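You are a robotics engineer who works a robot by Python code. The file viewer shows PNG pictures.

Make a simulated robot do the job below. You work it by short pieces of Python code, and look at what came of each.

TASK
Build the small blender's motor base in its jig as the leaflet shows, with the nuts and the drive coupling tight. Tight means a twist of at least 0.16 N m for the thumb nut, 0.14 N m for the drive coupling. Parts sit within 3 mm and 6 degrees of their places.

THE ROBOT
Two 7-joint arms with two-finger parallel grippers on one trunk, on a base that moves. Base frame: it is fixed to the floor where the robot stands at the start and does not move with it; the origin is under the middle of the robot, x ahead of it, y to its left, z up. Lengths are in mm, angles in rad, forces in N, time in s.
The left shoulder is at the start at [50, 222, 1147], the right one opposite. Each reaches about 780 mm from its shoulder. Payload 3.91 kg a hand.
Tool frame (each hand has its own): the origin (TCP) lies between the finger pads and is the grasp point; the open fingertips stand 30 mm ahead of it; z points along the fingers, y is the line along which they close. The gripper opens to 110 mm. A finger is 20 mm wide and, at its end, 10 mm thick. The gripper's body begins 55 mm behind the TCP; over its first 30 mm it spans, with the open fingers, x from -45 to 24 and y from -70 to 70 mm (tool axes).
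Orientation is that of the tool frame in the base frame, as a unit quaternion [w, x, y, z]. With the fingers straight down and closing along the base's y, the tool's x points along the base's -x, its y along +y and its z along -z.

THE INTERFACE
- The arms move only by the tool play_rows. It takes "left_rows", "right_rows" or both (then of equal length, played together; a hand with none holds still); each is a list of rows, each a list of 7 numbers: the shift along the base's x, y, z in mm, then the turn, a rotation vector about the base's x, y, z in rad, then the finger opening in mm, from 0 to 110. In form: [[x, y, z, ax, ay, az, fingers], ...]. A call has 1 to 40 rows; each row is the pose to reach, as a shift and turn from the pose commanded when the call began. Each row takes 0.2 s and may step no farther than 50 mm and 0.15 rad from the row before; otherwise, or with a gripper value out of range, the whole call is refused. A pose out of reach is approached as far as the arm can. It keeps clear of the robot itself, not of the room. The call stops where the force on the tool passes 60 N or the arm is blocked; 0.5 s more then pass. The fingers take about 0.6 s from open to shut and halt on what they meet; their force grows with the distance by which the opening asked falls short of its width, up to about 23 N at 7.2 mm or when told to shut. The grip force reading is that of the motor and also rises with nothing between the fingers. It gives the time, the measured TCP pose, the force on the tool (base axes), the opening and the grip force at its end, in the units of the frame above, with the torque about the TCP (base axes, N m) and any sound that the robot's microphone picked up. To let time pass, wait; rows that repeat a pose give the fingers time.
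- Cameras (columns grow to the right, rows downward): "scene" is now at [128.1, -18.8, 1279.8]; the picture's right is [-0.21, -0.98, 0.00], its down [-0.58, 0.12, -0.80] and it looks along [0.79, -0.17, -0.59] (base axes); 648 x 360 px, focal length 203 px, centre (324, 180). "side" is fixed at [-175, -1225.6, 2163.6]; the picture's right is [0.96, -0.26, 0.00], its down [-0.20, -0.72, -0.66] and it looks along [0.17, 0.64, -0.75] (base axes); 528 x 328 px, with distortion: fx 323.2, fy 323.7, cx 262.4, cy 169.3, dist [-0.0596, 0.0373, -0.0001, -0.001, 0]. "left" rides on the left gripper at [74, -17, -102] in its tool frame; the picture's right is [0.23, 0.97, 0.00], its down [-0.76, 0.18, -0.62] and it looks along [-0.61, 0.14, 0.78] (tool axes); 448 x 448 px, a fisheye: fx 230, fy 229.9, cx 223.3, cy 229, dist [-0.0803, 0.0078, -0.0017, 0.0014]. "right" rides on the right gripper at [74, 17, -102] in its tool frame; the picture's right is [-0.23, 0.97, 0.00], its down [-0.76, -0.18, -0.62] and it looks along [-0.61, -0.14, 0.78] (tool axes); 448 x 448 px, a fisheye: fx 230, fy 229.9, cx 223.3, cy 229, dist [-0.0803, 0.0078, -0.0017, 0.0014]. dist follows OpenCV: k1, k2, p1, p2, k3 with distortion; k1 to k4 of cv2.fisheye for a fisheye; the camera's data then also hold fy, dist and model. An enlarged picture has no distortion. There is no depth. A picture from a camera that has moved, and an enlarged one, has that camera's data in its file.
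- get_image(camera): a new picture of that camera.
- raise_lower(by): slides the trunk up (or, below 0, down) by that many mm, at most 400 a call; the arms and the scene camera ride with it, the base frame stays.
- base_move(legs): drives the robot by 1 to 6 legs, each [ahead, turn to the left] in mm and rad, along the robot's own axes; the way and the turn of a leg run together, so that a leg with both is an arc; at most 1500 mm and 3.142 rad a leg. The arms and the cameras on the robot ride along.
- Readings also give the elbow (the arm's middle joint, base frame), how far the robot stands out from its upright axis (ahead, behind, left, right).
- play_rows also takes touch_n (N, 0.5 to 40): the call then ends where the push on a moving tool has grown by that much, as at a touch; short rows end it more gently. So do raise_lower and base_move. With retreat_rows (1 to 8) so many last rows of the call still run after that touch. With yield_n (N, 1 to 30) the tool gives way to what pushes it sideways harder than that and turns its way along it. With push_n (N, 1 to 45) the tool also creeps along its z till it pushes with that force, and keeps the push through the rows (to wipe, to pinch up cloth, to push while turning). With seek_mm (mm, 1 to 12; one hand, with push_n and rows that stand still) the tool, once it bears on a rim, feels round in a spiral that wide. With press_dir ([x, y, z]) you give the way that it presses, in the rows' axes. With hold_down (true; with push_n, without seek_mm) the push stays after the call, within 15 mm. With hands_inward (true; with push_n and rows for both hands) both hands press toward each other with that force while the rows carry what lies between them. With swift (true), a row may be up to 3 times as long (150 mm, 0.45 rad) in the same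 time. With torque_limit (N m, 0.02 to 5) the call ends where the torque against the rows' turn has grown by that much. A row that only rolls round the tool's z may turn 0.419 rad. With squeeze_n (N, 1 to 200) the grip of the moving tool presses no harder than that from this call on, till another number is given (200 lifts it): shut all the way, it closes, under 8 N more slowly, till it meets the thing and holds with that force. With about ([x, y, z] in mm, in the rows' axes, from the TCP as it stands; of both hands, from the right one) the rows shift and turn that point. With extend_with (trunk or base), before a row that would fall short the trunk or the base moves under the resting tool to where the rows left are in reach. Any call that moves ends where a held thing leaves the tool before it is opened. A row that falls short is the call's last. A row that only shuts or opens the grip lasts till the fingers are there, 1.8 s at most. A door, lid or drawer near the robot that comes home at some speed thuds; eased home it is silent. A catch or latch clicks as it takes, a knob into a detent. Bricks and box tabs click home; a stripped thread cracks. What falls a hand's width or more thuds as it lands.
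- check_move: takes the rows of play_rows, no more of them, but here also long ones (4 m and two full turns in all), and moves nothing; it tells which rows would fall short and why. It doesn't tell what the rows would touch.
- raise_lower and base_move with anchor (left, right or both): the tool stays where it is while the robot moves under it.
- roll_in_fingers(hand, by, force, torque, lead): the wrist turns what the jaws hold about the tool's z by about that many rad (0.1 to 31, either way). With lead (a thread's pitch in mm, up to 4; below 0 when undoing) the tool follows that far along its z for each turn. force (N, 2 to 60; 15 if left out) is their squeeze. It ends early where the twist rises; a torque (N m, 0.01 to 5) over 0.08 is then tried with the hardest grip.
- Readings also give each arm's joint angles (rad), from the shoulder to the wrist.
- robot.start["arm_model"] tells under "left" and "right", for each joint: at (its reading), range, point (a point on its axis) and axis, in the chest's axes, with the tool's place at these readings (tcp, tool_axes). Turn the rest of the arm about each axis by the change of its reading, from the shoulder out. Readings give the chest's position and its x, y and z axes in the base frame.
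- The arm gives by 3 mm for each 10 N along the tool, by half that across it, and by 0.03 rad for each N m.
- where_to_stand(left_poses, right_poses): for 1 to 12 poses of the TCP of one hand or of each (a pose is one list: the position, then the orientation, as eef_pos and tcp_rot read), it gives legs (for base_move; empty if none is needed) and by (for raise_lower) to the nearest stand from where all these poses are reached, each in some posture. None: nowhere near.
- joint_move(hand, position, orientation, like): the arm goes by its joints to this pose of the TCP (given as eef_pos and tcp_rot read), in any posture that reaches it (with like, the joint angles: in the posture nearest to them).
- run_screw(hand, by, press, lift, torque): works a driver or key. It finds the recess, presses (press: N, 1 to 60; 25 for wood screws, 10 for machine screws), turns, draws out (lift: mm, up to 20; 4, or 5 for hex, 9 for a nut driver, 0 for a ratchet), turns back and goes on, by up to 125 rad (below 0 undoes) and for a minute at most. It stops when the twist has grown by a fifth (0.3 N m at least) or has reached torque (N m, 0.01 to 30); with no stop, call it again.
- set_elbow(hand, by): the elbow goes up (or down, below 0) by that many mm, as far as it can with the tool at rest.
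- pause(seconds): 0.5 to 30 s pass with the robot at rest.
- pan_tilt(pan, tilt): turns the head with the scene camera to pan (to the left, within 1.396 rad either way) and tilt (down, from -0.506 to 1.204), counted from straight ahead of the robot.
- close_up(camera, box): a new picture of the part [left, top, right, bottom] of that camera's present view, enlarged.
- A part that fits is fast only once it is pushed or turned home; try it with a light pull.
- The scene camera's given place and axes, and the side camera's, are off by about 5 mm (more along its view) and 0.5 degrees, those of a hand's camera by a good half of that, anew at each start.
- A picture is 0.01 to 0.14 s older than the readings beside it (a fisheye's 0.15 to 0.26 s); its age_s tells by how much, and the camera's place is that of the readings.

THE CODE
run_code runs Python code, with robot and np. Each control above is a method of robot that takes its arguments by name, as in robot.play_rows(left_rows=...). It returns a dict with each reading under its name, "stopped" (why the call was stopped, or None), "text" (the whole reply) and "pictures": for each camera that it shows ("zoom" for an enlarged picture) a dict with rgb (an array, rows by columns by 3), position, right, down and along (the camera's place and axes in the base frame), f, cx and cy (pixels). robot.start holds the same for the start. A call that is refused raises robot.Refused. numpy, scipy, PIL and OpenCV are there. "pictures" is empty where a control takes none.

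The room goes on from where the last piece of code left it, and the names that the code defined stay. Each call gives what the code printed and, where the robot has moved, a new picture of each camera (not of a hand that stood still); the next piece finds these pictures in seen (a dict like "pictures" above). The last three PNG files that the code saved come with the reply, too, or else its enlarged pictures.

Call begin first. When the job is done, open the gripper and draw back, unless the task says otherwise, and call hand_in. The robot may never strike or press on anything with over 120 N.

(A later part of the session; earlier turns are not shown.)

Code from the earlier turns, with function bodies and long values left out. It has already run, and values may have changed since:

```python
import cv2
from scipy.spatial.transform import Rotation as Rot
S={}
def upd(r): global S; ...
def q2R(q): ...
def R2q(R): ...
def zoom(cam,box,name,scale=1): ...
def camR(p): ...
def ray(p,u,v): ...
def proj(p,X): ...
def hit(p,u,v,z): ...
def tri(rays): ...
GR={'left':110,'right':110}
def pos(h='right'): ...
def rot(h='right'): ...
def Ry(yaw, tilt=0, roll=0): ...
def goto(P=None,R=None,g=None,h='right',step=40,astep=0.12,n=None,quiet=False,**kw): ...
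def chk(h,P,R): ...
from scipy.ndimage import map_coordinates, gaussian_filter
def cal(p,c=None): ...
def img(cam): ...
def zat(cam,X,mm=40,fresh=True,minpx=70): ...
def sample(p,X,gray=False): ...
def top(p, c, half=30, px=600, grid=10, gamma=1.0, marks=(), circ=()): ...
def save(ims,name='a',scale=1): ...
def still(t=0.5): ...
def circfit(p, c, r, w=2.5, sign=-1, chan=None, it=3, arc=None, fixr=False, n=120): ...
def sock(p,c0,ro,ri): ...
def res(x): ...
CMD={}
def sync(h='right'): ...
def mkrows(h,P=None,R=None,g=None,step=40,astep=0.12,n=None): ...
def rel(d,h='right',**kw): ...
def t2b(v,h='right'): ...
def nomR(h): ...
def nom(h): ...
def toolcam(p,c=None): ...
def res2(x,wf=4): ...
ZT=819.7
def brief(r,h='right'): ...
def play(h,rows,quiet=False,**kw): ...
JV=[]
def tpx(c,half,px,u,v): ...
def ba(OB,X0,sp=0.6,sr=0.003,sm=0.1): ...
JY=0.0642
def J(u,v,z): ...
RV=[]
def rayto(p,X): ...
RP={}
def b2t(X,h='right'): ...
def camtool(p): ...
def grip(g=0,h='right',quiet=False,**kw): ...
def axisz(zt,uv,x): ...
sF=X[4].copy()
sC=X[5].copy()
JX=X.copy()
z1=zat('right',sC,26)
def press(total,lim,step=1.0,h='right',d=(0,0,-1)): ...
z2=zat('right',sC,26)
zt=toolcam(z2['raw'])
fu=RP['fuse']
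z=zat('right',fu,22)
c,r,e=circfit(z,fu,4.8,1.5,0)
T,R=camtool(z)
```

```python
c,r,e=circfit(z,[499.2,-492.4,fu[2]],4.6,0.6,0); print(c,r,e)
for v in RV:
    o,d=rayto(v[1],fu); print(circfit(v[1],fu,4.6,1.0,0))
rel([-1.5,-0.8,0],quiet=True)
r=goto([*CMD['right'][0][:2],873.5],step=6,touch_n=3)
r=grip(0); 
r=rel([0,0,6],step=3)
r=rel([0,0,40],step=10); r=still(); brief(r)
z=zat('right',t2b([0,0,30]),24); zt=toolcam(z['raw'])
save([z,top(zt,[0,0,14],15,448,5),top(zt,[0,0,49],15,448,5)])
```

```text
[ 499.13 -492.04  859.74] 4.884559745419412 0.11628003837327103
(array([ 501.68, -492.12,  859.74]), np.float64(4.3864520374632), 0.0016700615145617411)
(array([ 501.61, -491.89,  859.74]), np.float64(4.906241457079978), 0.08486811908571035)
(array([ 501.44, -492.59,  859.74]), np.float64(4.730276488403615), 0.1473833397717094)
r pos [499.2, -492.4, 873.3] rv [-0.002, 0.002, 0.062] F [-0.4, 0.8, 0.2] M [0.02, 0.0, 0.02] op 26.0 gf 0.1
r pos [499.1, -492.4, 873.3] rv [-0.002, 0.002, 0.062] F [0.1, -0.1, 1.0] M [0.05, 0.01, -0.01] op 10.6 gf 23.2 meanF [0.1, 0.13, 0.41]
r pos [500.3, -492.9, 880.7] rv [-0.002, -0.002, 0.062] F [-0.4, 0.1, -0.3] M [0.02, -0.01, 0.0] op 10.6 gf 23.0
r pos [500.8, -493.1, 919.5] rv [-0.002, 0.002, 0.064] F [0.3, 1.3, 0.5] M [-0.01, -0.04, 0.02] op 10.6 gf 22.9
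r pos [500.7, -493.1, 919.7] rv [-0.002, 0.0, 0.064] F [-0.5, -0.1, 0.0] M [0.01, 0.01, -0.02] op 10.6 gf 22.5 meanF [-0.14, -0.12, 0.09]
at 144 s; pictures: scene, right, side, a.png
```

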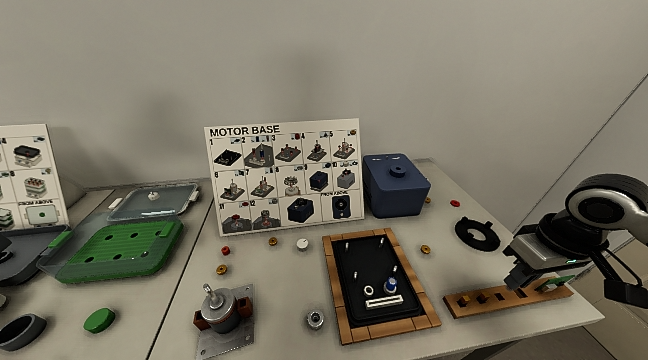

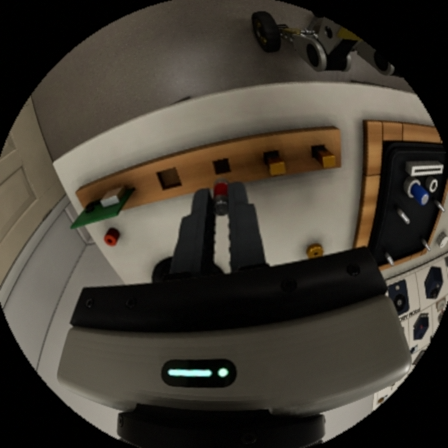

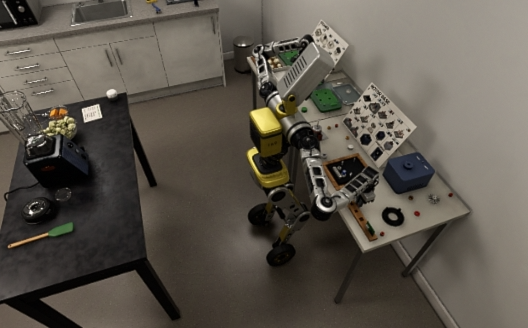

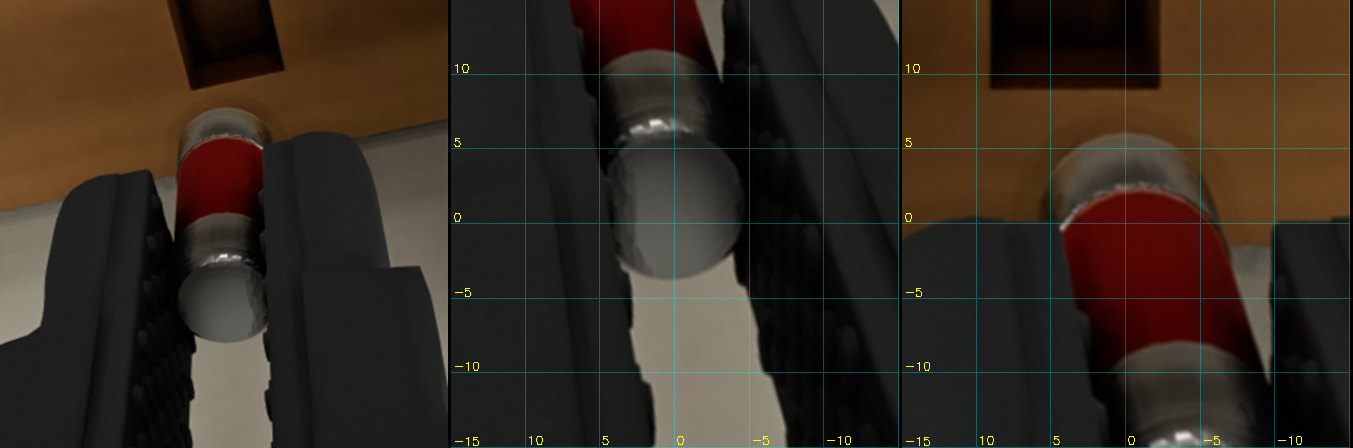

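```python
off=np.array([0.3,0,49.])
goto([515,-400,965],quiet=True); goto([sF[0],sF[1],965],quiet=True)
goto([sF[0]+0.3,sF[1],925],Ry(JY),quiet=True)
goto([sF[0]+0.3,sF[1],912],quiet=True); still()
z=zat('right',sF,26); T,R=camtool(z)
a=circfit(z,sF,9.55,1.8,-1,arc=(np.pi*.45,np.pi*1.55)); b=circfit(z,sF,6.33,1.8,1,arc=(np.pi*.45,np.pi*1.55)); print(a,b,T,pos())
d=(a[0]+b[0])/2-(T+R.apply(off)); print(d)
rel([d[0],d[1],-13],step=5); still()
z1=zat('right',sF,20)
r=rel([0,0,-22],step=1.5,touch_n=4); r=still(); brief(r)
z2=zat('right',sF,20)
save([z,z1,z2])
```

```text
(array([ 532.63, -214.85,  846.09]), np.float64(9.527905894305063), 0.000908698010801796) (array([ 532.89, -214.91,  846.09]), np.float64(6.37002850541367), 1.7113890152991516e-14) [ 533.92 -215.33  912.1 ] [ 534.4 -216.4  912.2]
[ -0.86   0.48 -17.01]
r pos [532.9, -216.6, 899.9] rv [-0.004, 0.0, 0.064] F [-0.5, 0.0, 0.2] M [-0.05, 0.01, -0.04] op 10.6 gf 23.1
r pos [533.2, -216.3, 884.4] rv [0.0, 0.0, 0.064] F [-0.3, -0.4, 1.6] M [0.05, 0.01, -0.01] op 10.6 gf 23.1 heard: snap stopped in row 13 (right hand): the force on the tool changed by as much as was asked
r pos [533.2, -216.3, 884.4] rv [-0.002, 0.0, 0.064] F [0.3, -0.8, 0.9] M [0.07, 0.01, 0.03] op 10.6 gf 23.6 meanF [0.06, 0.34, 1.98]
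at 153 s; pictures: scene, right, side, a.png
```

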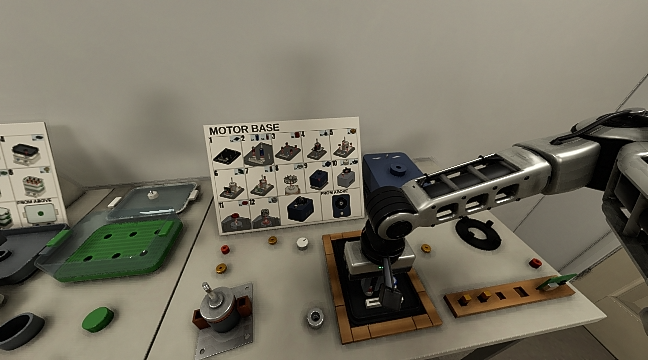

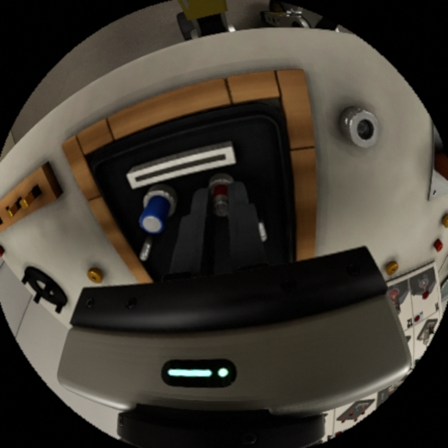

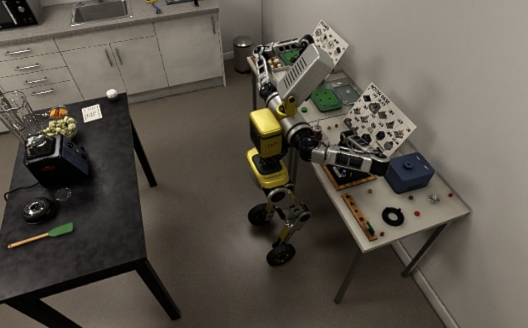

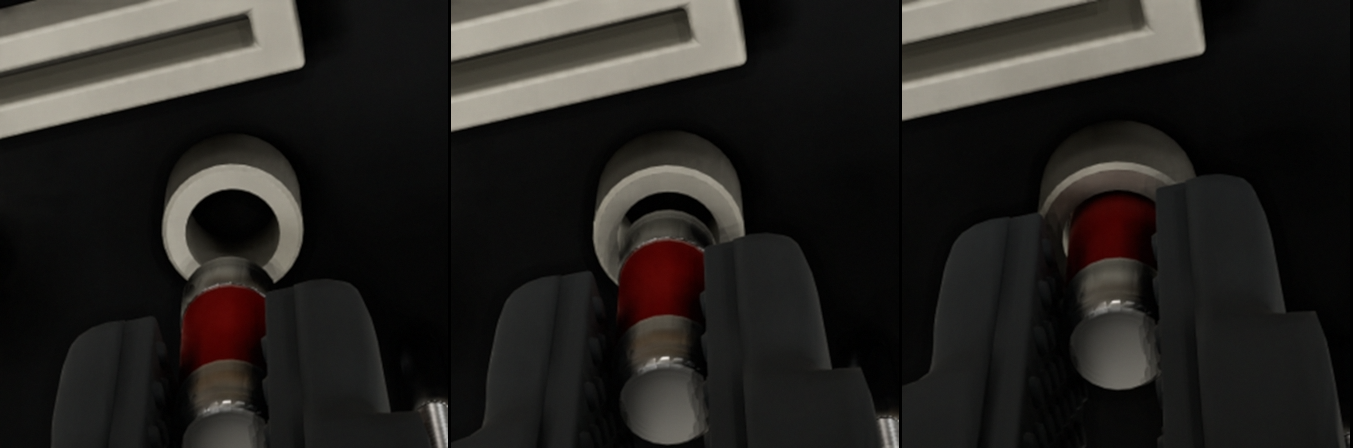

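```python
r=press(5,10)
rel([0,0,3],quiet=True); grip(22); rel([0,0,30],step=8,quiet=True); sync(); goto([*pos()[:2],1040],Ry(JY),quiet=True)
HV=[]
for P,R in [([760,-440,1060],Ry(0.1,0.25)),([800,-520,1050],Ry(0.5,0.25))]:
    goto(P,R,g=110); still(); img('right')
    HV.append([zat('right',[845,-365,935],105,fresh=False),zat('right',[950,-520,830],110,fresh=False)])
save([np.vstack([top(v[0],[845,-365,935],110,500,20,0.7) for v in HV]),np.vstack([top(v[1],[960,-530,ZT],125,500,20) for v in HV])])
```

```text
[ 533.2 -216.2  884.4] [-0.43 -0.45  5.13] 10.6
[ 533.2 -216.2  884.4] [-0.04 -1.45  8.47] 10.6
[ 533.2 -216.2  884.4] [-0.38 -1.78 10.29] 10.6
r pos [534.2, -217.0, 884.2] rv [-0.002, 0.0, 0.064] F [0.5, -1.0, 0.3] M [0.03, -0.02, -0.02] op 21.8 gf 0.1 meanF [0.27, -0.03, 0.87]
r pos [760.6, -440.8, 1059.5] rv [0.018, -0.247, 0.106] F [-0.6, -0.2, 0.0] M [-0.01, -0.03, 0.01] op 110.1 gf 0.0
r pos [799.7, -520.4, 1049.5] rv [0.067, -0.249, 0.498] F [0.6, -0.2, 0.0] M [-0.02, -0.02, -0.01] op 110.1 gf 0.1
at 163 s; pictures: scene, right, side, a.png
```

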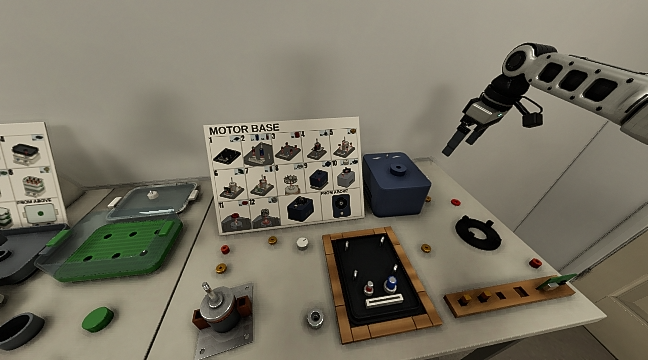

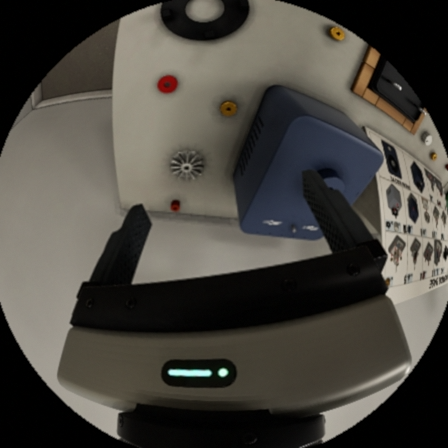

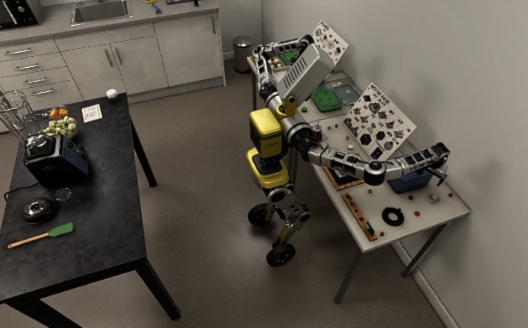

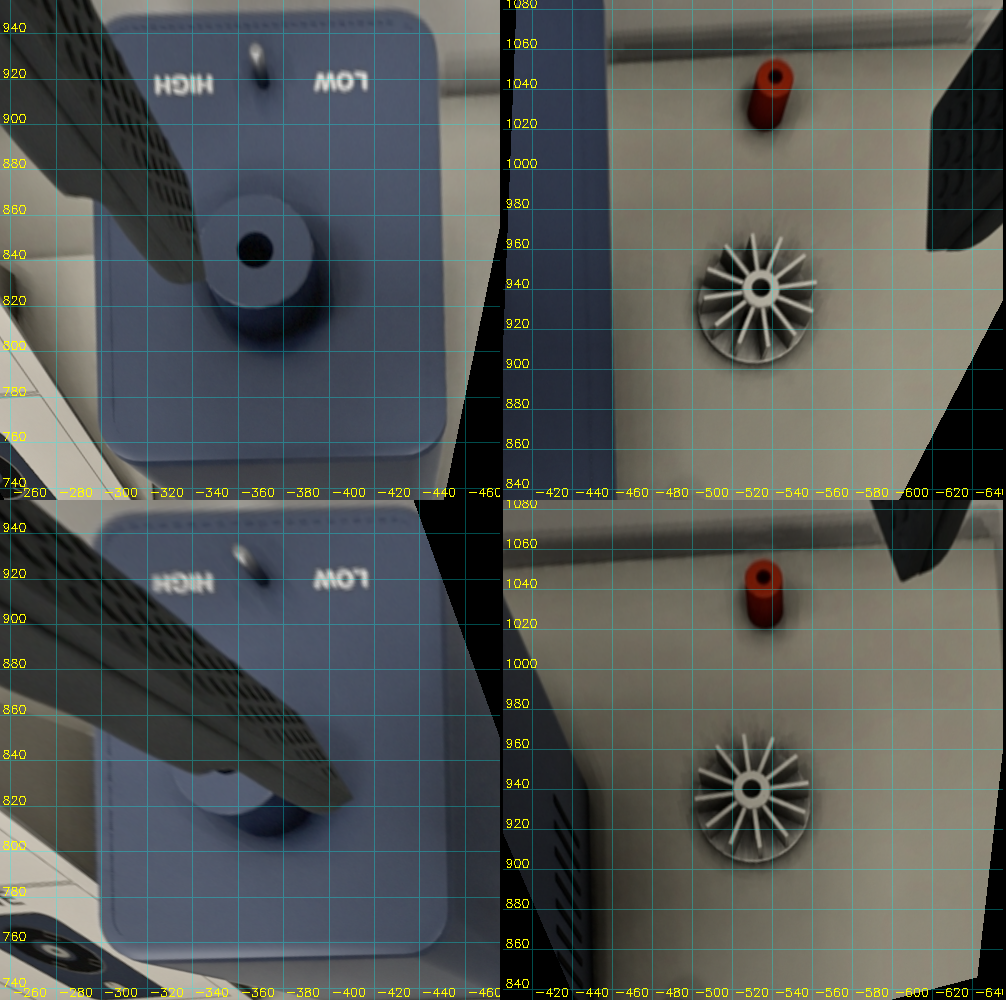

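```python
goto([680,-480,1050],Ry(JY),quiet=True)
goto([560,-560,1020],Ry(JY))
z=zat('side',[230,-150,750],520); 
im=cv2.resize(z['rgb'],None,fx=2,fy=2,interpolation=cv2.INTER_CUBIC)
bx,by,bh=S['robot x, y, heading']; RB=Rot.from_rotvec([0,0,bh])
for zz in(200,400,600,800,1000):
    for xx in(0,100,200):
        u=proj(z,np.array([bx,by,0])+RB.apply([xx,-180,zz]))*2; cv2.circle(im,(int(u[0]),int(u[1])),2,(0,255,255),-1); cv2.putText(im,f'{xx},{zz}',(int(u[0]),int(u[1])),0,.33,(0,255,255),1)
save(im)
for n,P in [('spC',[1029,-536,852]),('spD',[992,-347,852]),('fan',[932,-530,852])]:
    for t in(0,0.3,0.6):
        r=robot.where_to_stand(right_poses=[P+R2q(Ry(0.064,t))]); print(n,t,r['text'].replace('\n',' '))
```

```text
r pos [562.4, -561.2, 1020.6] rv [0.004, -0.006, 0.07] F [0.2, 0.0, 0.4] M [-0.03, 0.01, -0.01] op 110.1 gf 0.1
spC 0 legs: [[0.0, -1.072], [939.7, 0.0], [0.0, 2.119]] by: 0.0
spC 0.3 legs: [[0.0, -1.072], [939.7, 0.0], [0.0, 2.119]] by: 0.0
spC 0.6 legs: [[0.0, -1.571], [225.0, 0.0], [0.0, 2.094]] by: -100.0
spD 0 legs: [[0.0, -1.072], [939.7, 0.0], [0.0, 2.642]] by: 0.0
spD 0.3 legs: [[0.0, -1.571], [300.0, 0.0], [0.0, 3.142]] by: -100.0
spD 0.6 legs: [[0.0, -1.571], [150.0, 0.0], [0.0, 2.094]] by: -100.0
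fan 0 legs: [[0.0, -1.571], [225.0, 0.0], [0.0, 2.094]] by: -100.0
fan 0.3 legs: [[0.0, -1.571], [225.0, 0.0], [0.0, 2.094]] by: -100.0
fan 0.6 legs: [[0.0, -1.571], [150.0, 0.0], [0.0, 2.094]] by: 0.0
at 166 s; pictures: scene, right, side, a.png
```

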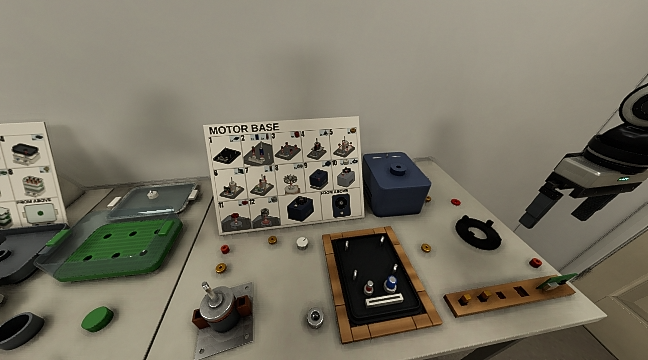

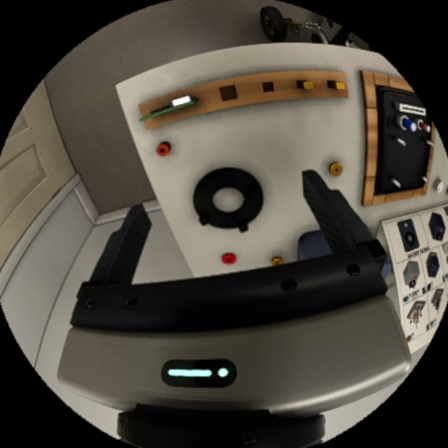

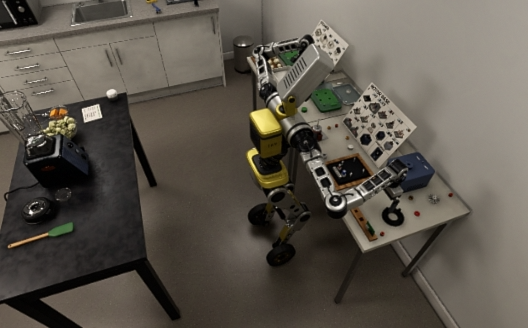

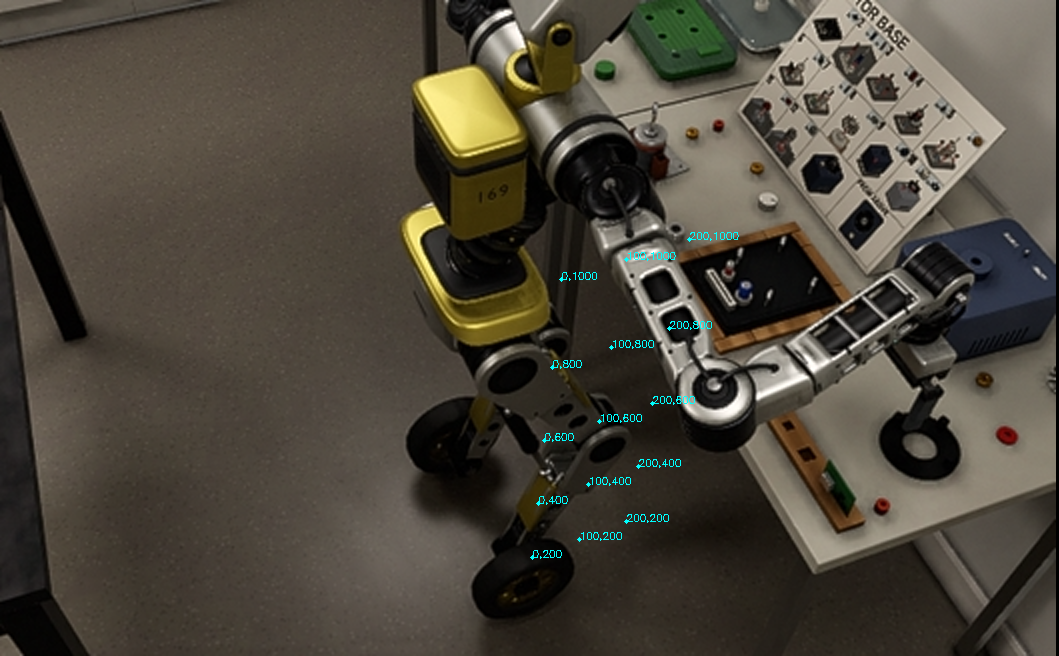

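```python
def blob(p,c0,half,fn,px=200):
    t=top(p,c0,half,px,0).astype(float); m=fn(t).astype(np.uint8)
    n,lab,st,cen=cv2.connectedComponentsWithStats(m)
    ok=[i for i in range(1,n) if st[i,4]>15]
    i=min(ok,key=lambda i:np.hypot(*(cen[i]-px/2))-0.3*np.sqrt(st[i,4]))
    return tpx(c0,half,px,cen[i][0]+.5,cen[i][1]+.5)
sp=np.array([562,-632,835.])
SV=[]
for P in([sp[0]+77,sp[1]+20,930],[sp[0],sp[1],930]):
    goto(P,Ry(JY),g=40,quiet=True); still(); SV.append(zat('right',sp,25))
save([top(z,sp,22,440,5) for z in SV])
```

```text
at 169 s; pictures: scene, right, side, a.png
```

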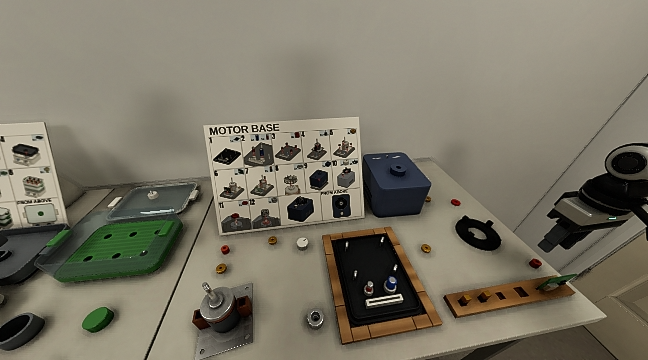

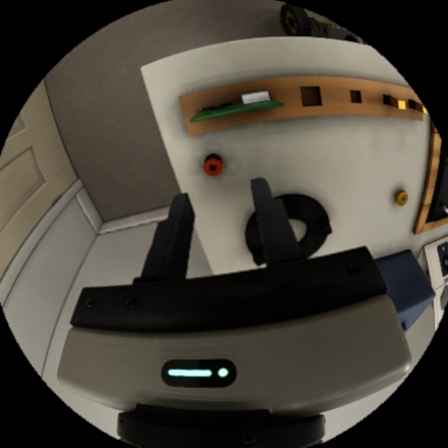

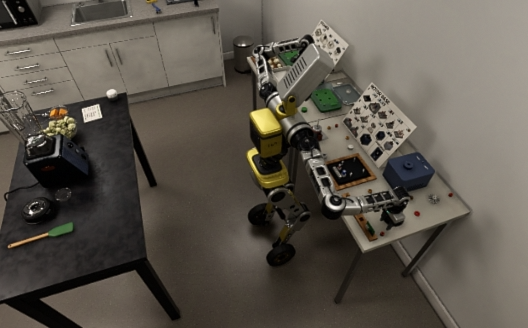

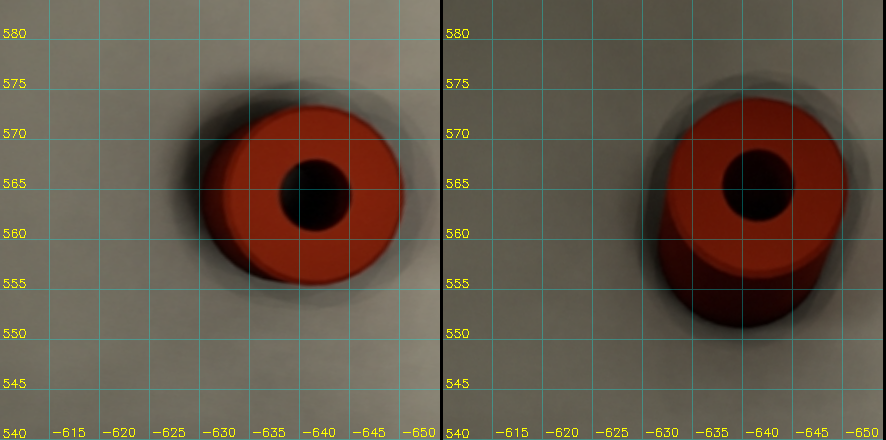

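```python
RED=(1,-.5,-.5)
def hole(p,c0,r,half=14,dark=None):
    t=top(p,c0,half,200,0).astype(float).max(-1)
    # best dark disc with a brighter ring round it
    s=200/2/half; yy,xx=np.mgrid[-60:61,-60:61]; rr=np.hypot(xx,yy)/s
    k=((rr>r+.3)&(rr<r+1.8))/np.sum((rr>r+.3)&(rr<r+1.8))-((rr<r-.3)&(rr>r-1.8))/np.sum((rr<r-.3)&(rr>r-1.8))
    f=cv2.filter2D(np.log(t+12),-1,k); f[:25]=f[-25:]=-9; f[:,:25]=f[:,-25:]=-9
    v,u=np.unravel_index(f.argmax(),f.shape)
    return circfit(p,tpx(c0,half,200,u+.5,v+.5),r,1.0,1,chan=(1,0,0))
def pick(c0,R,rh,tipz,g,mm=22,hov=12,lift=45,finder=None,name='a'):
    # c0: middle of the part's top; the fingertip middle goes to (x,y,tipz)
    c0=np.array(c0,float); zv=R.apply([0,0,30])
    goto(c0+[0,0,hov]-zv,R,g=g,step=25,quiet=True); still()
    z=zat('right',c0,mm); T,Rc=camtool(z)
    T2=(T+pos())/2; z['position']=z['position']+T2-T
    c,r,e=(finder or hole)(z,c0,rh); print('seen',c,round(r,2),round(e,2),'tool',T2)
    d=np.array([c[0],c[1],tipz])-zv-T2
    if np.hypot(d[0],d[1])>8 or abs(r-rh)>0.6: save([z,top(z,c0,mm,448,5,circ=[(*c[:2],r)])],name); raise Exception('check')
    rel([d[0],d[1],0],quiet=True,n=2)
    r1=rel([0,0,d[2]],step=4,touch_n=3)
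    if r1['stopped']: save([z,zat('right',c0,mm)],name); raise Exception('touched')
    grip(0); Pg=pos()
    rel([0,0,5],step=2.5,quiet=True); rel([0,0,lift-5],step=15,quiet=True); brief(still())
    tz=R.inv().apply(np.array([c[0],c[1],c0[2]])-Pg)
    z2=zat('right',t2b(tz),mm); zt=toolcam(z2['raw']); print('expected in tool',tz)
    return z,z2,zt,tz
for z in SV: print(hole(z,[564.7,-641.5,835.7],3.6))
z,z2,zt,tz=pick([564.7,-641.5,835.7],Ry(JY),3.6,ZT+5,32)
c,r,e=hole(zt,tz,3.6); print(c,r,e)
save([z,z2,top(zt,tz,15,448,5,circ=[(*c[:2],r)])])
```

```text
(array([ 564.45, -641.38,  835.7 ]), np.float64(3.5619182189119005), 3.162810161063354e-14)
(array([ 565.17, -641.47,  835.7 ]), np.float64(3.5732786684162714), 2.3047191046796745e-14)
seen [ 565.05 -641.42  835.7 ] 3.59 0.0 tool [ 563.87 -641.69  878.01]
r pos [565.4, -641.3, 856.1] rv [0.002, 0.004, 0.064] F [-0.6, -0.4, -0.6] M [0.02, 0.02, 0.02] op 32.6 gf 0.1
r pos [565.3, -641.2, 856.1] rv [0.002, 0.004, 0.064] F [-0.5, -0.3, 0.6] M [-0.01, 0.04, 0.02] op 15.8 gf 23.6 meanF [-0.04, -0.32, 0.06]
r pos [565.4, -639.9, 899.9] rv [0.002, 0.004, 0.064] F [-0.3, 0.1, -0.4] M [0.01, -0.02, 0.01] op 15.8 gf 22.7 meanF [0.14, 0.02, -0.23]
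expected in tool [ 0.27 -0.21 20.4 ]
[ 0.05 -0.31 20.4 ] 3.6353148402453077 0.0006490354680742808
at 176 s; pictures: scene, right, side, a.png
```

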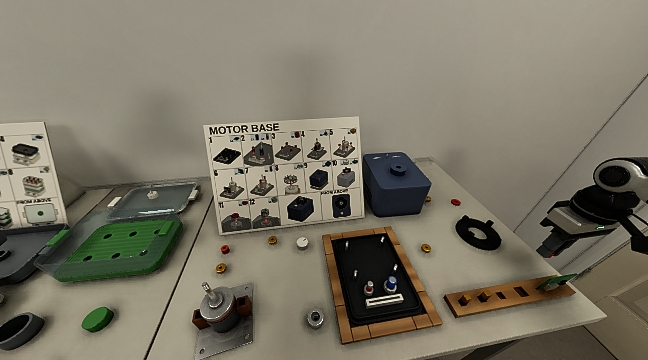

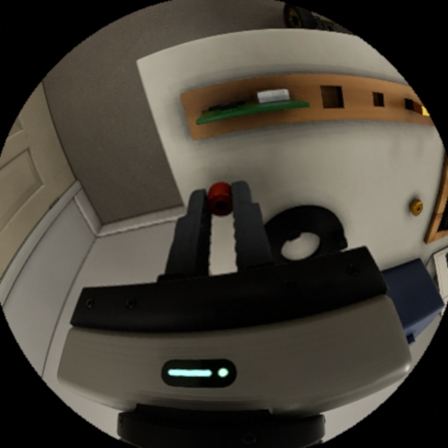

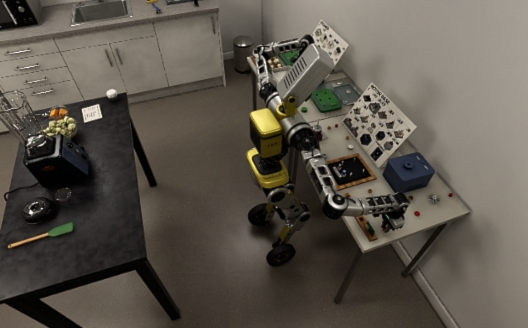

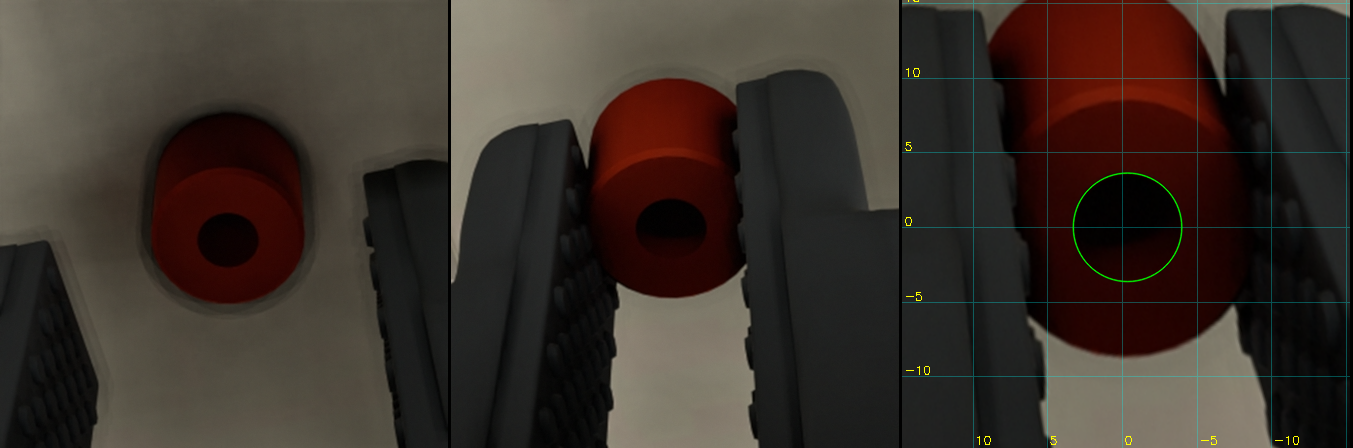

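```python
PT=JX[:4].copy(); PT[:,2]=868.3
def hoverpost(Pt,off,R,hov=24,safe=975):
    # off: middle of the part's underside in the tool frame
    P=np.array(Pt)-R.apply(off)
    if pos()[2]<safe-5 and np.linalg.norm(pos()[:2]-P[:2])>15: goto([*CMD['right'][0][:2],safe],quiet=True)
    if np.linalg.norm(pos()[:2]-P[:2])>15: goto([P[0],P[1],max(safe,P[2]+hov+10)],R,quiet=True)
    goto(P+[0,0,hov+10],R,quiet=True); goto(P+[0,0,hov],R,quiet=True,n=2); still()
    z=zat('right',Pt,18); T,Rc=camtool(z); T2=(T+pos())/2; z['position']=z['position']+T2-T
    return z,T2+Rc.apply(off)
off=np.array([0.5,-0.1,35.5])
z,B=hoverpost(PT[3],off,Ry(JY))
c,r,e=circfit(z,PT[3],2.05,1.2,0); print(c,r,e,B)
save([z,top(z,PT[3],8,448,2,circ=[(*c[:2],r)],marks=[B])])
```

```text
[ 566.76 -283.39  868.3 ] 2.5976319929977967 0.09511059872908456 [ 568.18 -282.54  892.96]
at 181 s; pictures: scene, right, side, a.png
```

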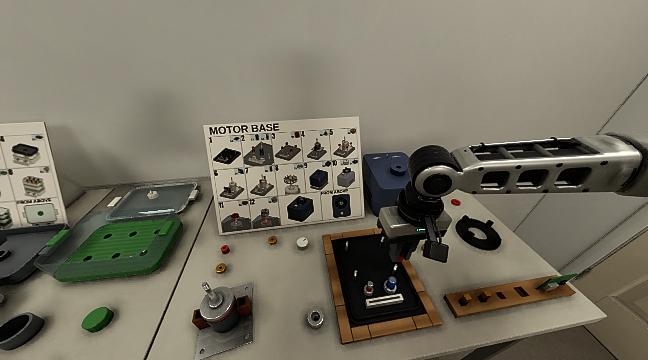

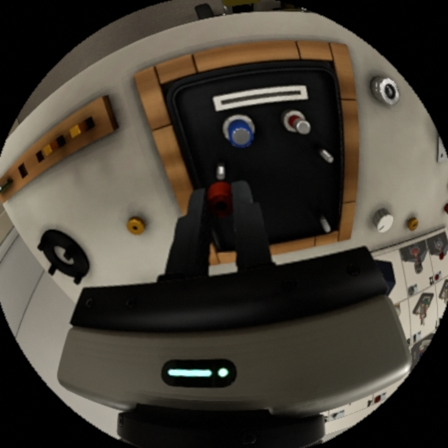

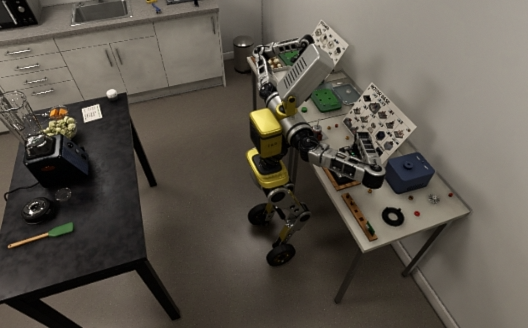

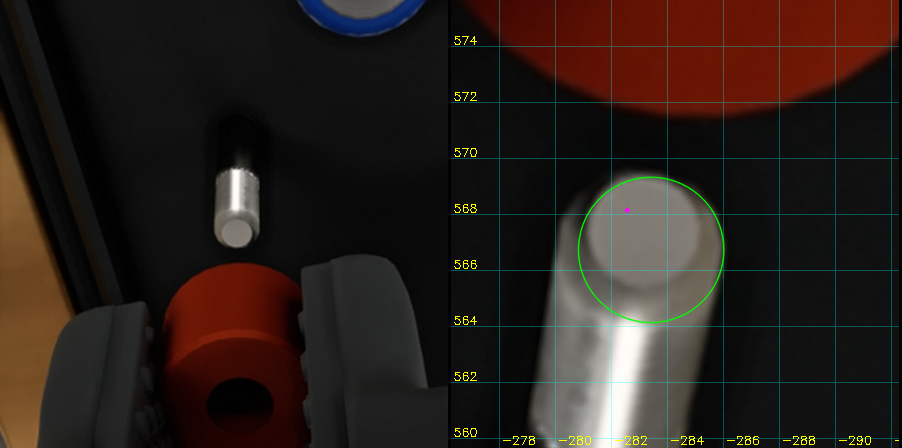

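```python
def disc(p,c0,r,half=7,px=280):
    t=top(p,c0,half,px,0).astype(float).mean(-1); s=px/2/half
    gy=gaussian_filter(t,2,order=(1,0)); gx=gaussian_filter(t,2,order=(0,1)); g=np.hypot(gx,gy)+1e-6
    n=int((r+.5)*s); yy,xx=np.mgrid[-n:n+1,-n:n+1]; rr=np.hypot(xx,yy)/s; th=np.arctan2(yy,xx); ph=np.arctan2(gy,gx)
    w=np.minimum(g,0.6)/0.6; ring=np.exp(-((rr-r)/0.07)**2); ring/=ring.sum(); inn=(rr<r-.35)/np.sum(rr<r-.35)
    f=cv2.filter2D(w*np.cos(2*ph),-1,ring*np.cos(2*th))+cv2.filter2D(w*np.sin(2*ph),-1,ring*np.sin(2*th))-cv2.filter2D(w,-1,inn)
    f[:n]=f[-n:]=-9; f[:,:n]=f[:,-n:]=-9
    v,u=np.unravel_index(f.argmax(),f.shape)
    return tpx(c0,half,px,u+.5,v+.5),r,f.max()
c,r,e=disc(z,PT[3],2.0); print(c,e)
for v in JV: print([disc(v[k],PT[k],2.0)[::2] for k in range(4)])
d=c-B
rel([d[0],d[1],-20],step=5,quiet=True)
r=rel([0,0,-44],step=2,touch_n=3)
save(zat('right',t2b([0,0,25]),25))
```

```text
[ 567.46 -283.12  868.3 ] 0.6326195642819636
[(array([ 561.45, -192.08,  868.3 ]), np.float64(0.4451866234196531)), (array([ 637.37, -187.4 ,  868.3 ]), np.float64(0.6913062263968798)), (array([ 643.39, -279.54,  868.3 ]), np.float64(0.5959310776857134)), (array([ 567.26, -284.42,  868.3 ]), np.float64(0.6979667197663854))]
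[(array([ 562.05, -191.88,  868.3 ]), np.float64(0.7352343765390015)), (array([ 638.72, -186.95,  868.3 ]), np.float64(0.39076363334124325)), (array([ 644.34, -279.64,  868.3 ]), np.float64(0.5129839486968686)), (array([ 567.91, -284.32,  868.3 ]), np.float64(0.7408123206498669))]
[(array([ 561.2 , -191.78,  868.3 ]), np.float64(0.5776244524565683)), (array([ 637.12, -187.  ,  868.3 ]), np.float64(0.6575247599341201)), (array([ 642.94, -278.94,  868.3 ]), np.float64(0.7057733716277645)), (array([ 567.01, -283.87,  868.3 ]), np.float64(0.4222985578104925))]
[(array([ 562.35, -192.43,  868.3 ]), np.float64(0.7313110024868732)), (array([ 638.72, -187.4 ,  868.3 ]), np.float64(0.7315338126796664)), (array([ 644.74, -279.74,  868.3 ]), np.float64(0.6967498187303165)), (array([ 568.41, -284.82,  868.3 ]), np.float64(0.1608383089370784))]
r pos [567.6, -284.6, 868.6] rv [0.0, -0.004, 0.064] F [-0.2, -0.4, -0.2] M [0.01, -0.03, 0.0] op 15.8 gf 22.5 stopped in row 21 (right hand): the force on the tool changed by as much as was asked
at 187 s; pictures: scene, right, side, a.png
```

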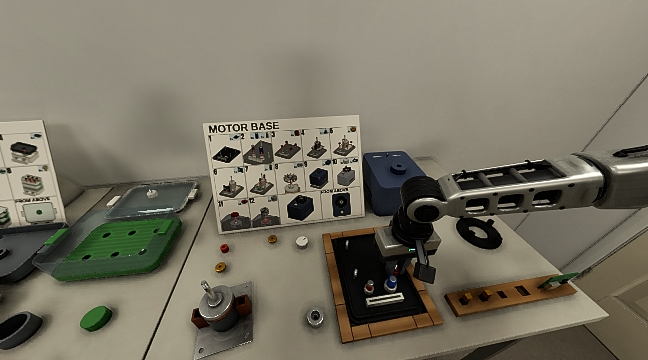

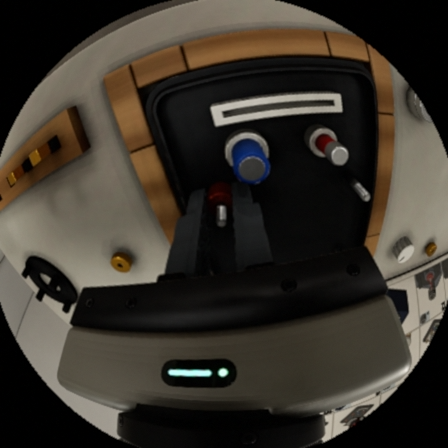

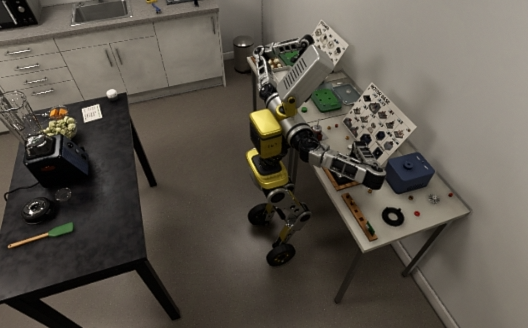

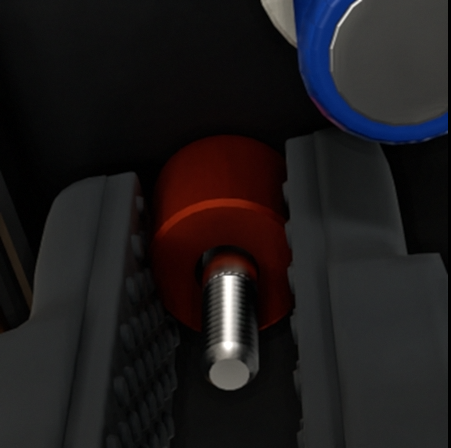

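```python
def release(g,up=35,safe=None,relax=0):
    if relax: rel([0,0,relax],quiet=True)
    grip(g,quiet=True); rel([0,0,up],step=10,quiet=True); 
    if safe: goto([*CMD['right'][0][:2],safe],quiet=True)
r=press(3,4)
release(24,45,1030,1.5)
LV=[]
LP={'spA':[650,112,835.7],'nutA':[600,97,830],'nutB':[675,0,830],'knob':[665,-78,838],'coup':[495,-105,842]}
for P in([600,-60,1020],[640,40,1020]):
    goto(P,Ry(JY),g=110); still(); img('right'); LV.append({k:zat('right',v,35,fresh=False) for k,v in LP.items()})
save([np.vstack([top(v[k],LP[k],30,260,10) for v in LV]) for k in LP])
```

```text
[ 567.7 -284.6  868.6] [ 0.13 -0.43  3.19] 15.8
[ 567.7 -284.6  868.6] [-0.27 -0.51  5.09] 15.8
r pos [599.4, -59.4, 1018.2] rv [-0.004, 0.0, 0.064] F [0.1, -1.5, 0.8] M [-0.01, 0.01, 0.0] op 110.2 gf 0.1
r pos [639.7, 40.6, 1019.9] rv [-0.002, 0.004, 0.064] F [-0.3, -0.5, -0.5] M [-0.01, 0.02, -0.03] op 110.2 gf 0.1
at 195 s; pictures: scene, right, side, a.png
```

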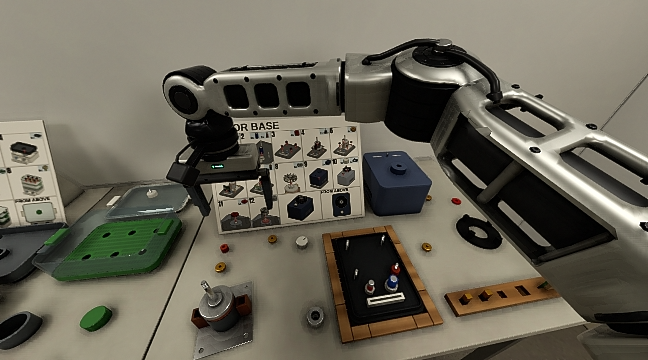

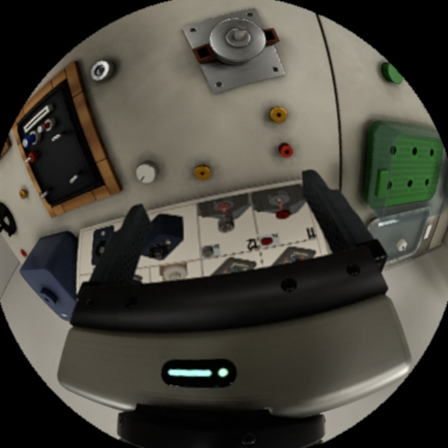

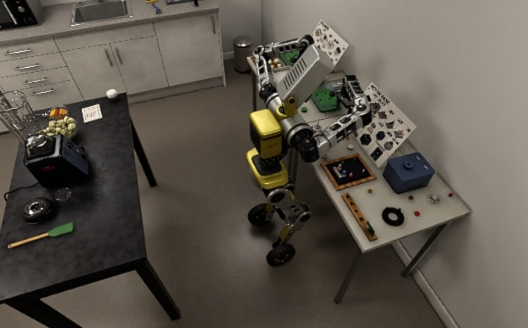

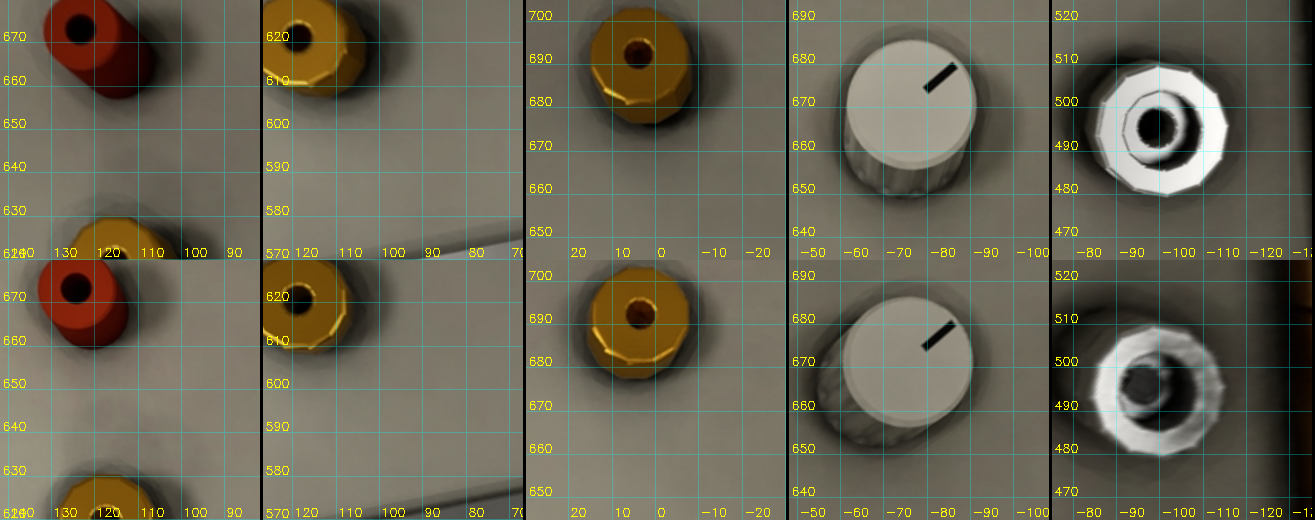

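```python
def levelcam(z,R):
    t=toolcam(z['raw']); q=dict(t); q['position']=R.apply(t['position'])
    for k in('right','down','along'): q[k]=R.apply(t[k])
    return q
def pick(c0,R,rh,tipz,g,mm=22,hov=12,lift=45,finder=None,name='a',gkw={}):
    # c0: middle of the part's top; the fingertip middle goes to (x,y,tipz). Returns the top's middle from the TCP, base axes
    c0=np.array(c0,float); zv=R.apply([0,0,30]); finder=finder or hole
    goto(c0+[0,0,hov]-zv,R,g=g,step=25,quiet=True); still()
    z=zat('right',c0,mm); T,Rc=camtool(z)
    T2=(T+pos())/2; z['position']=z['position']+T2-T
    c,r,e=finder(z,c0,rh); print('seen',c,round(r,2),round(e,2),'tool',T2)
    zv2=zv+R.apply([0,0,1])*0; sh=zv*np.array([1,1,0])/30*(c0[2]-tipz)/2
    d=np.array([c[0],c[1],tipz])-zv+sh-T2
    if np.hypot(d[0],d[1])>9 or abs(r-rh)>0.6: save([z,top(z,c0,mm,448,5,circ=[(*c[:2],r)])],name); raise Exception('check')
    rel([d[0],d[1],0],quiet=True,n=2)
    r1=rel([0,0,d[2]],step=4,touch_n=3)
    if r1['stopped']: save([z,zat('right',c0,mm)],name); raise Exception('touched')
    grip(0,**gkw); Pg=(pos()+T2+d)/2
    rel([0,0,5],step=2.5,quiet=True); rel([0,0,lift-5],step=15,quiet=True); brief(still())
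    tz=np.array([c[0],c[1],c0[2]])-Pg
    z2=zat('right',pos()+tz,mm); zl=levelcam(z2,R); 
    c2,r2,e2=finder(zl,tz,rh); print('expected',tz,'found',c2,round(r2,3),round(e2,2))
    save([z,z2,top(zl,tz,mm*.7,448,5,circ=[(*c2[:2],r2)])],name)
    return c2,r2
Rt=Ry(JY,0.25)
chk('right',np.array([673,123.7,ZT+6])-Rt.apply([0,0,30]),Rt)
goto([665,123,960],Rt,g=32)
c2,r2=pick([673,123.7,835.7],Rt,3.6,ZT+6,32)
```

```text
every row is in reach
r pos [665.3, 122.9, 962.2] rv [0.006, -0.249, 0.06] F [-0.5, 0.0, -0.5] M [-0.06, -0.04, -0.01] op 32.3 gf 0.1
seen [671.43 123.97 835.7 ] 3.59 0.0 tool [665.56 123.5  877.16]
r pos [667.5, 123.1, 854.1] rv [0.008, -0.251, 0.06] F [0.2, -0.4, 0.6] M [-0.01, 0.0, -0.02] op 32.3 gf 0.1
r pos [667.6, 123.1, 853.6] rv [0.006, -0.251, 0.06] F [0.1, -0.5, -0.2] M [0.0, 0.01, 0.0] op 16.8 gf 22.7 meanF [0.2, 0.12, 0.26]
r pos [667.2, 122.5, 899.7] rv [0.006, -0.251, 0.06] F [0.2, 0.2, 0.7] M [0.01, -0.03, -0.02] op 16.8 gf 22.9 meanF [0.02, -0.22, -0.03]
expected [  5.     0.63 -18.48] found [  5.61   0.2  -18.48] 3.614 0.0
at 203 s; pictures: scene, right, side, a.png
```

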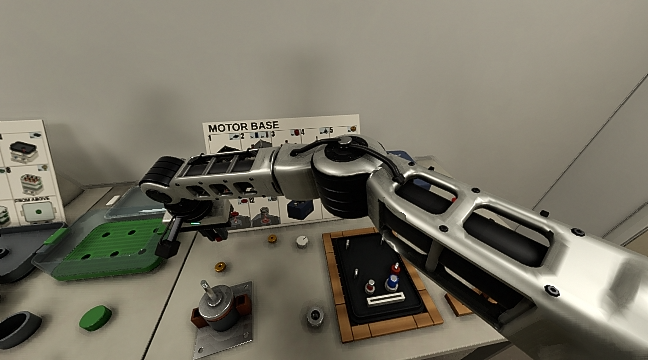

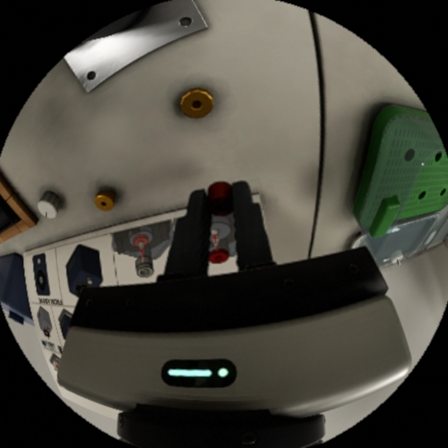

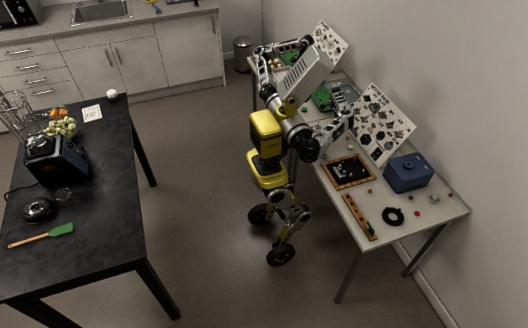

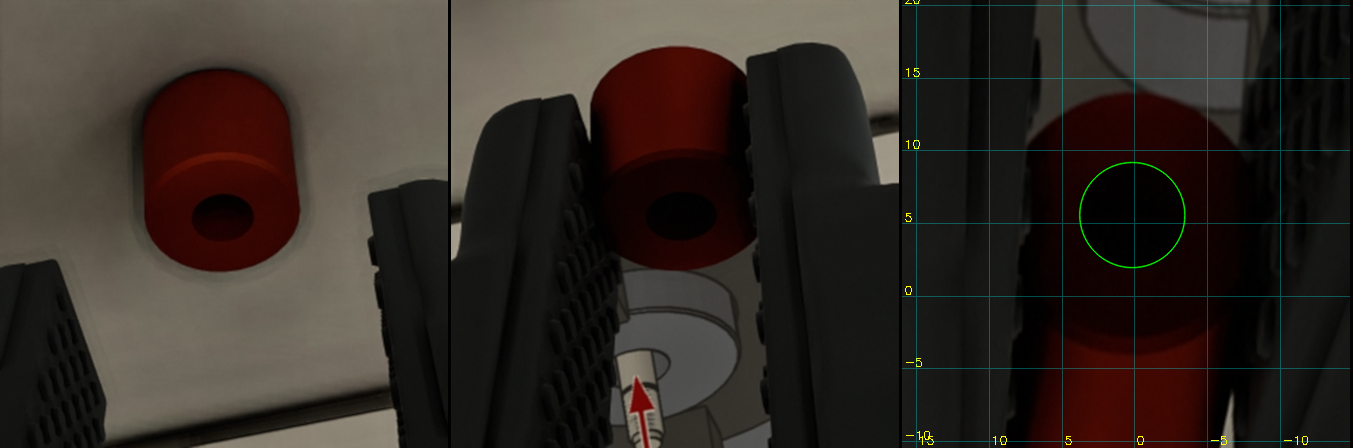

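```python
def onpost(Pt,offb,R,down=64,hov=22,tn=3):
    off=R.inv().apply(offb)
    z,B=hoverpost(Pt,off,R,hov=hov)
    c,r,e=disc(z,Pt,2.0); d=c-B; print('tip',c,round(e,2),'part',B)
    ims=[top(z,Pt,10,300,2,circ=[(*c[:2],r)],marks=[B])]
    if np.linalg.norm(c-Pt)>3 or e<0.2: save(ims); raise Exception('check')
    rel([d[0],d[1],d[2]+4],step=5,quiet=True)
    r=rel([0,0,-(down-hov+2)],step=2,touch_n=tn)
    print('underside at',pos()[2]+offb[2])
    save(ims+[zat('right',t2b([0,0,25]),25)])
    return r
goto([*CMD['right'][0][:2],1010],quiet=True)
onpost(PT[1],np.array([5.4,0.3,-34.3]),Rt)
```

```text
tip [ 637.92 -188.8   868.3 ] 0.61 part [ 638.54 -187.67  891.62]
r pos [634.0, -188.1, 867.7] rv [0.008, -0.251, 0.07] F [0.9, -0.3, 0.1] M [0.0, -0.02, 0.01] op 16.8 gf 22.8 stopped in row 21 (right hand): the force on the tool changed by as much as was asked
underside at 833.4000000000001
at 214 s; pictures: scene, right, side, a.png
```

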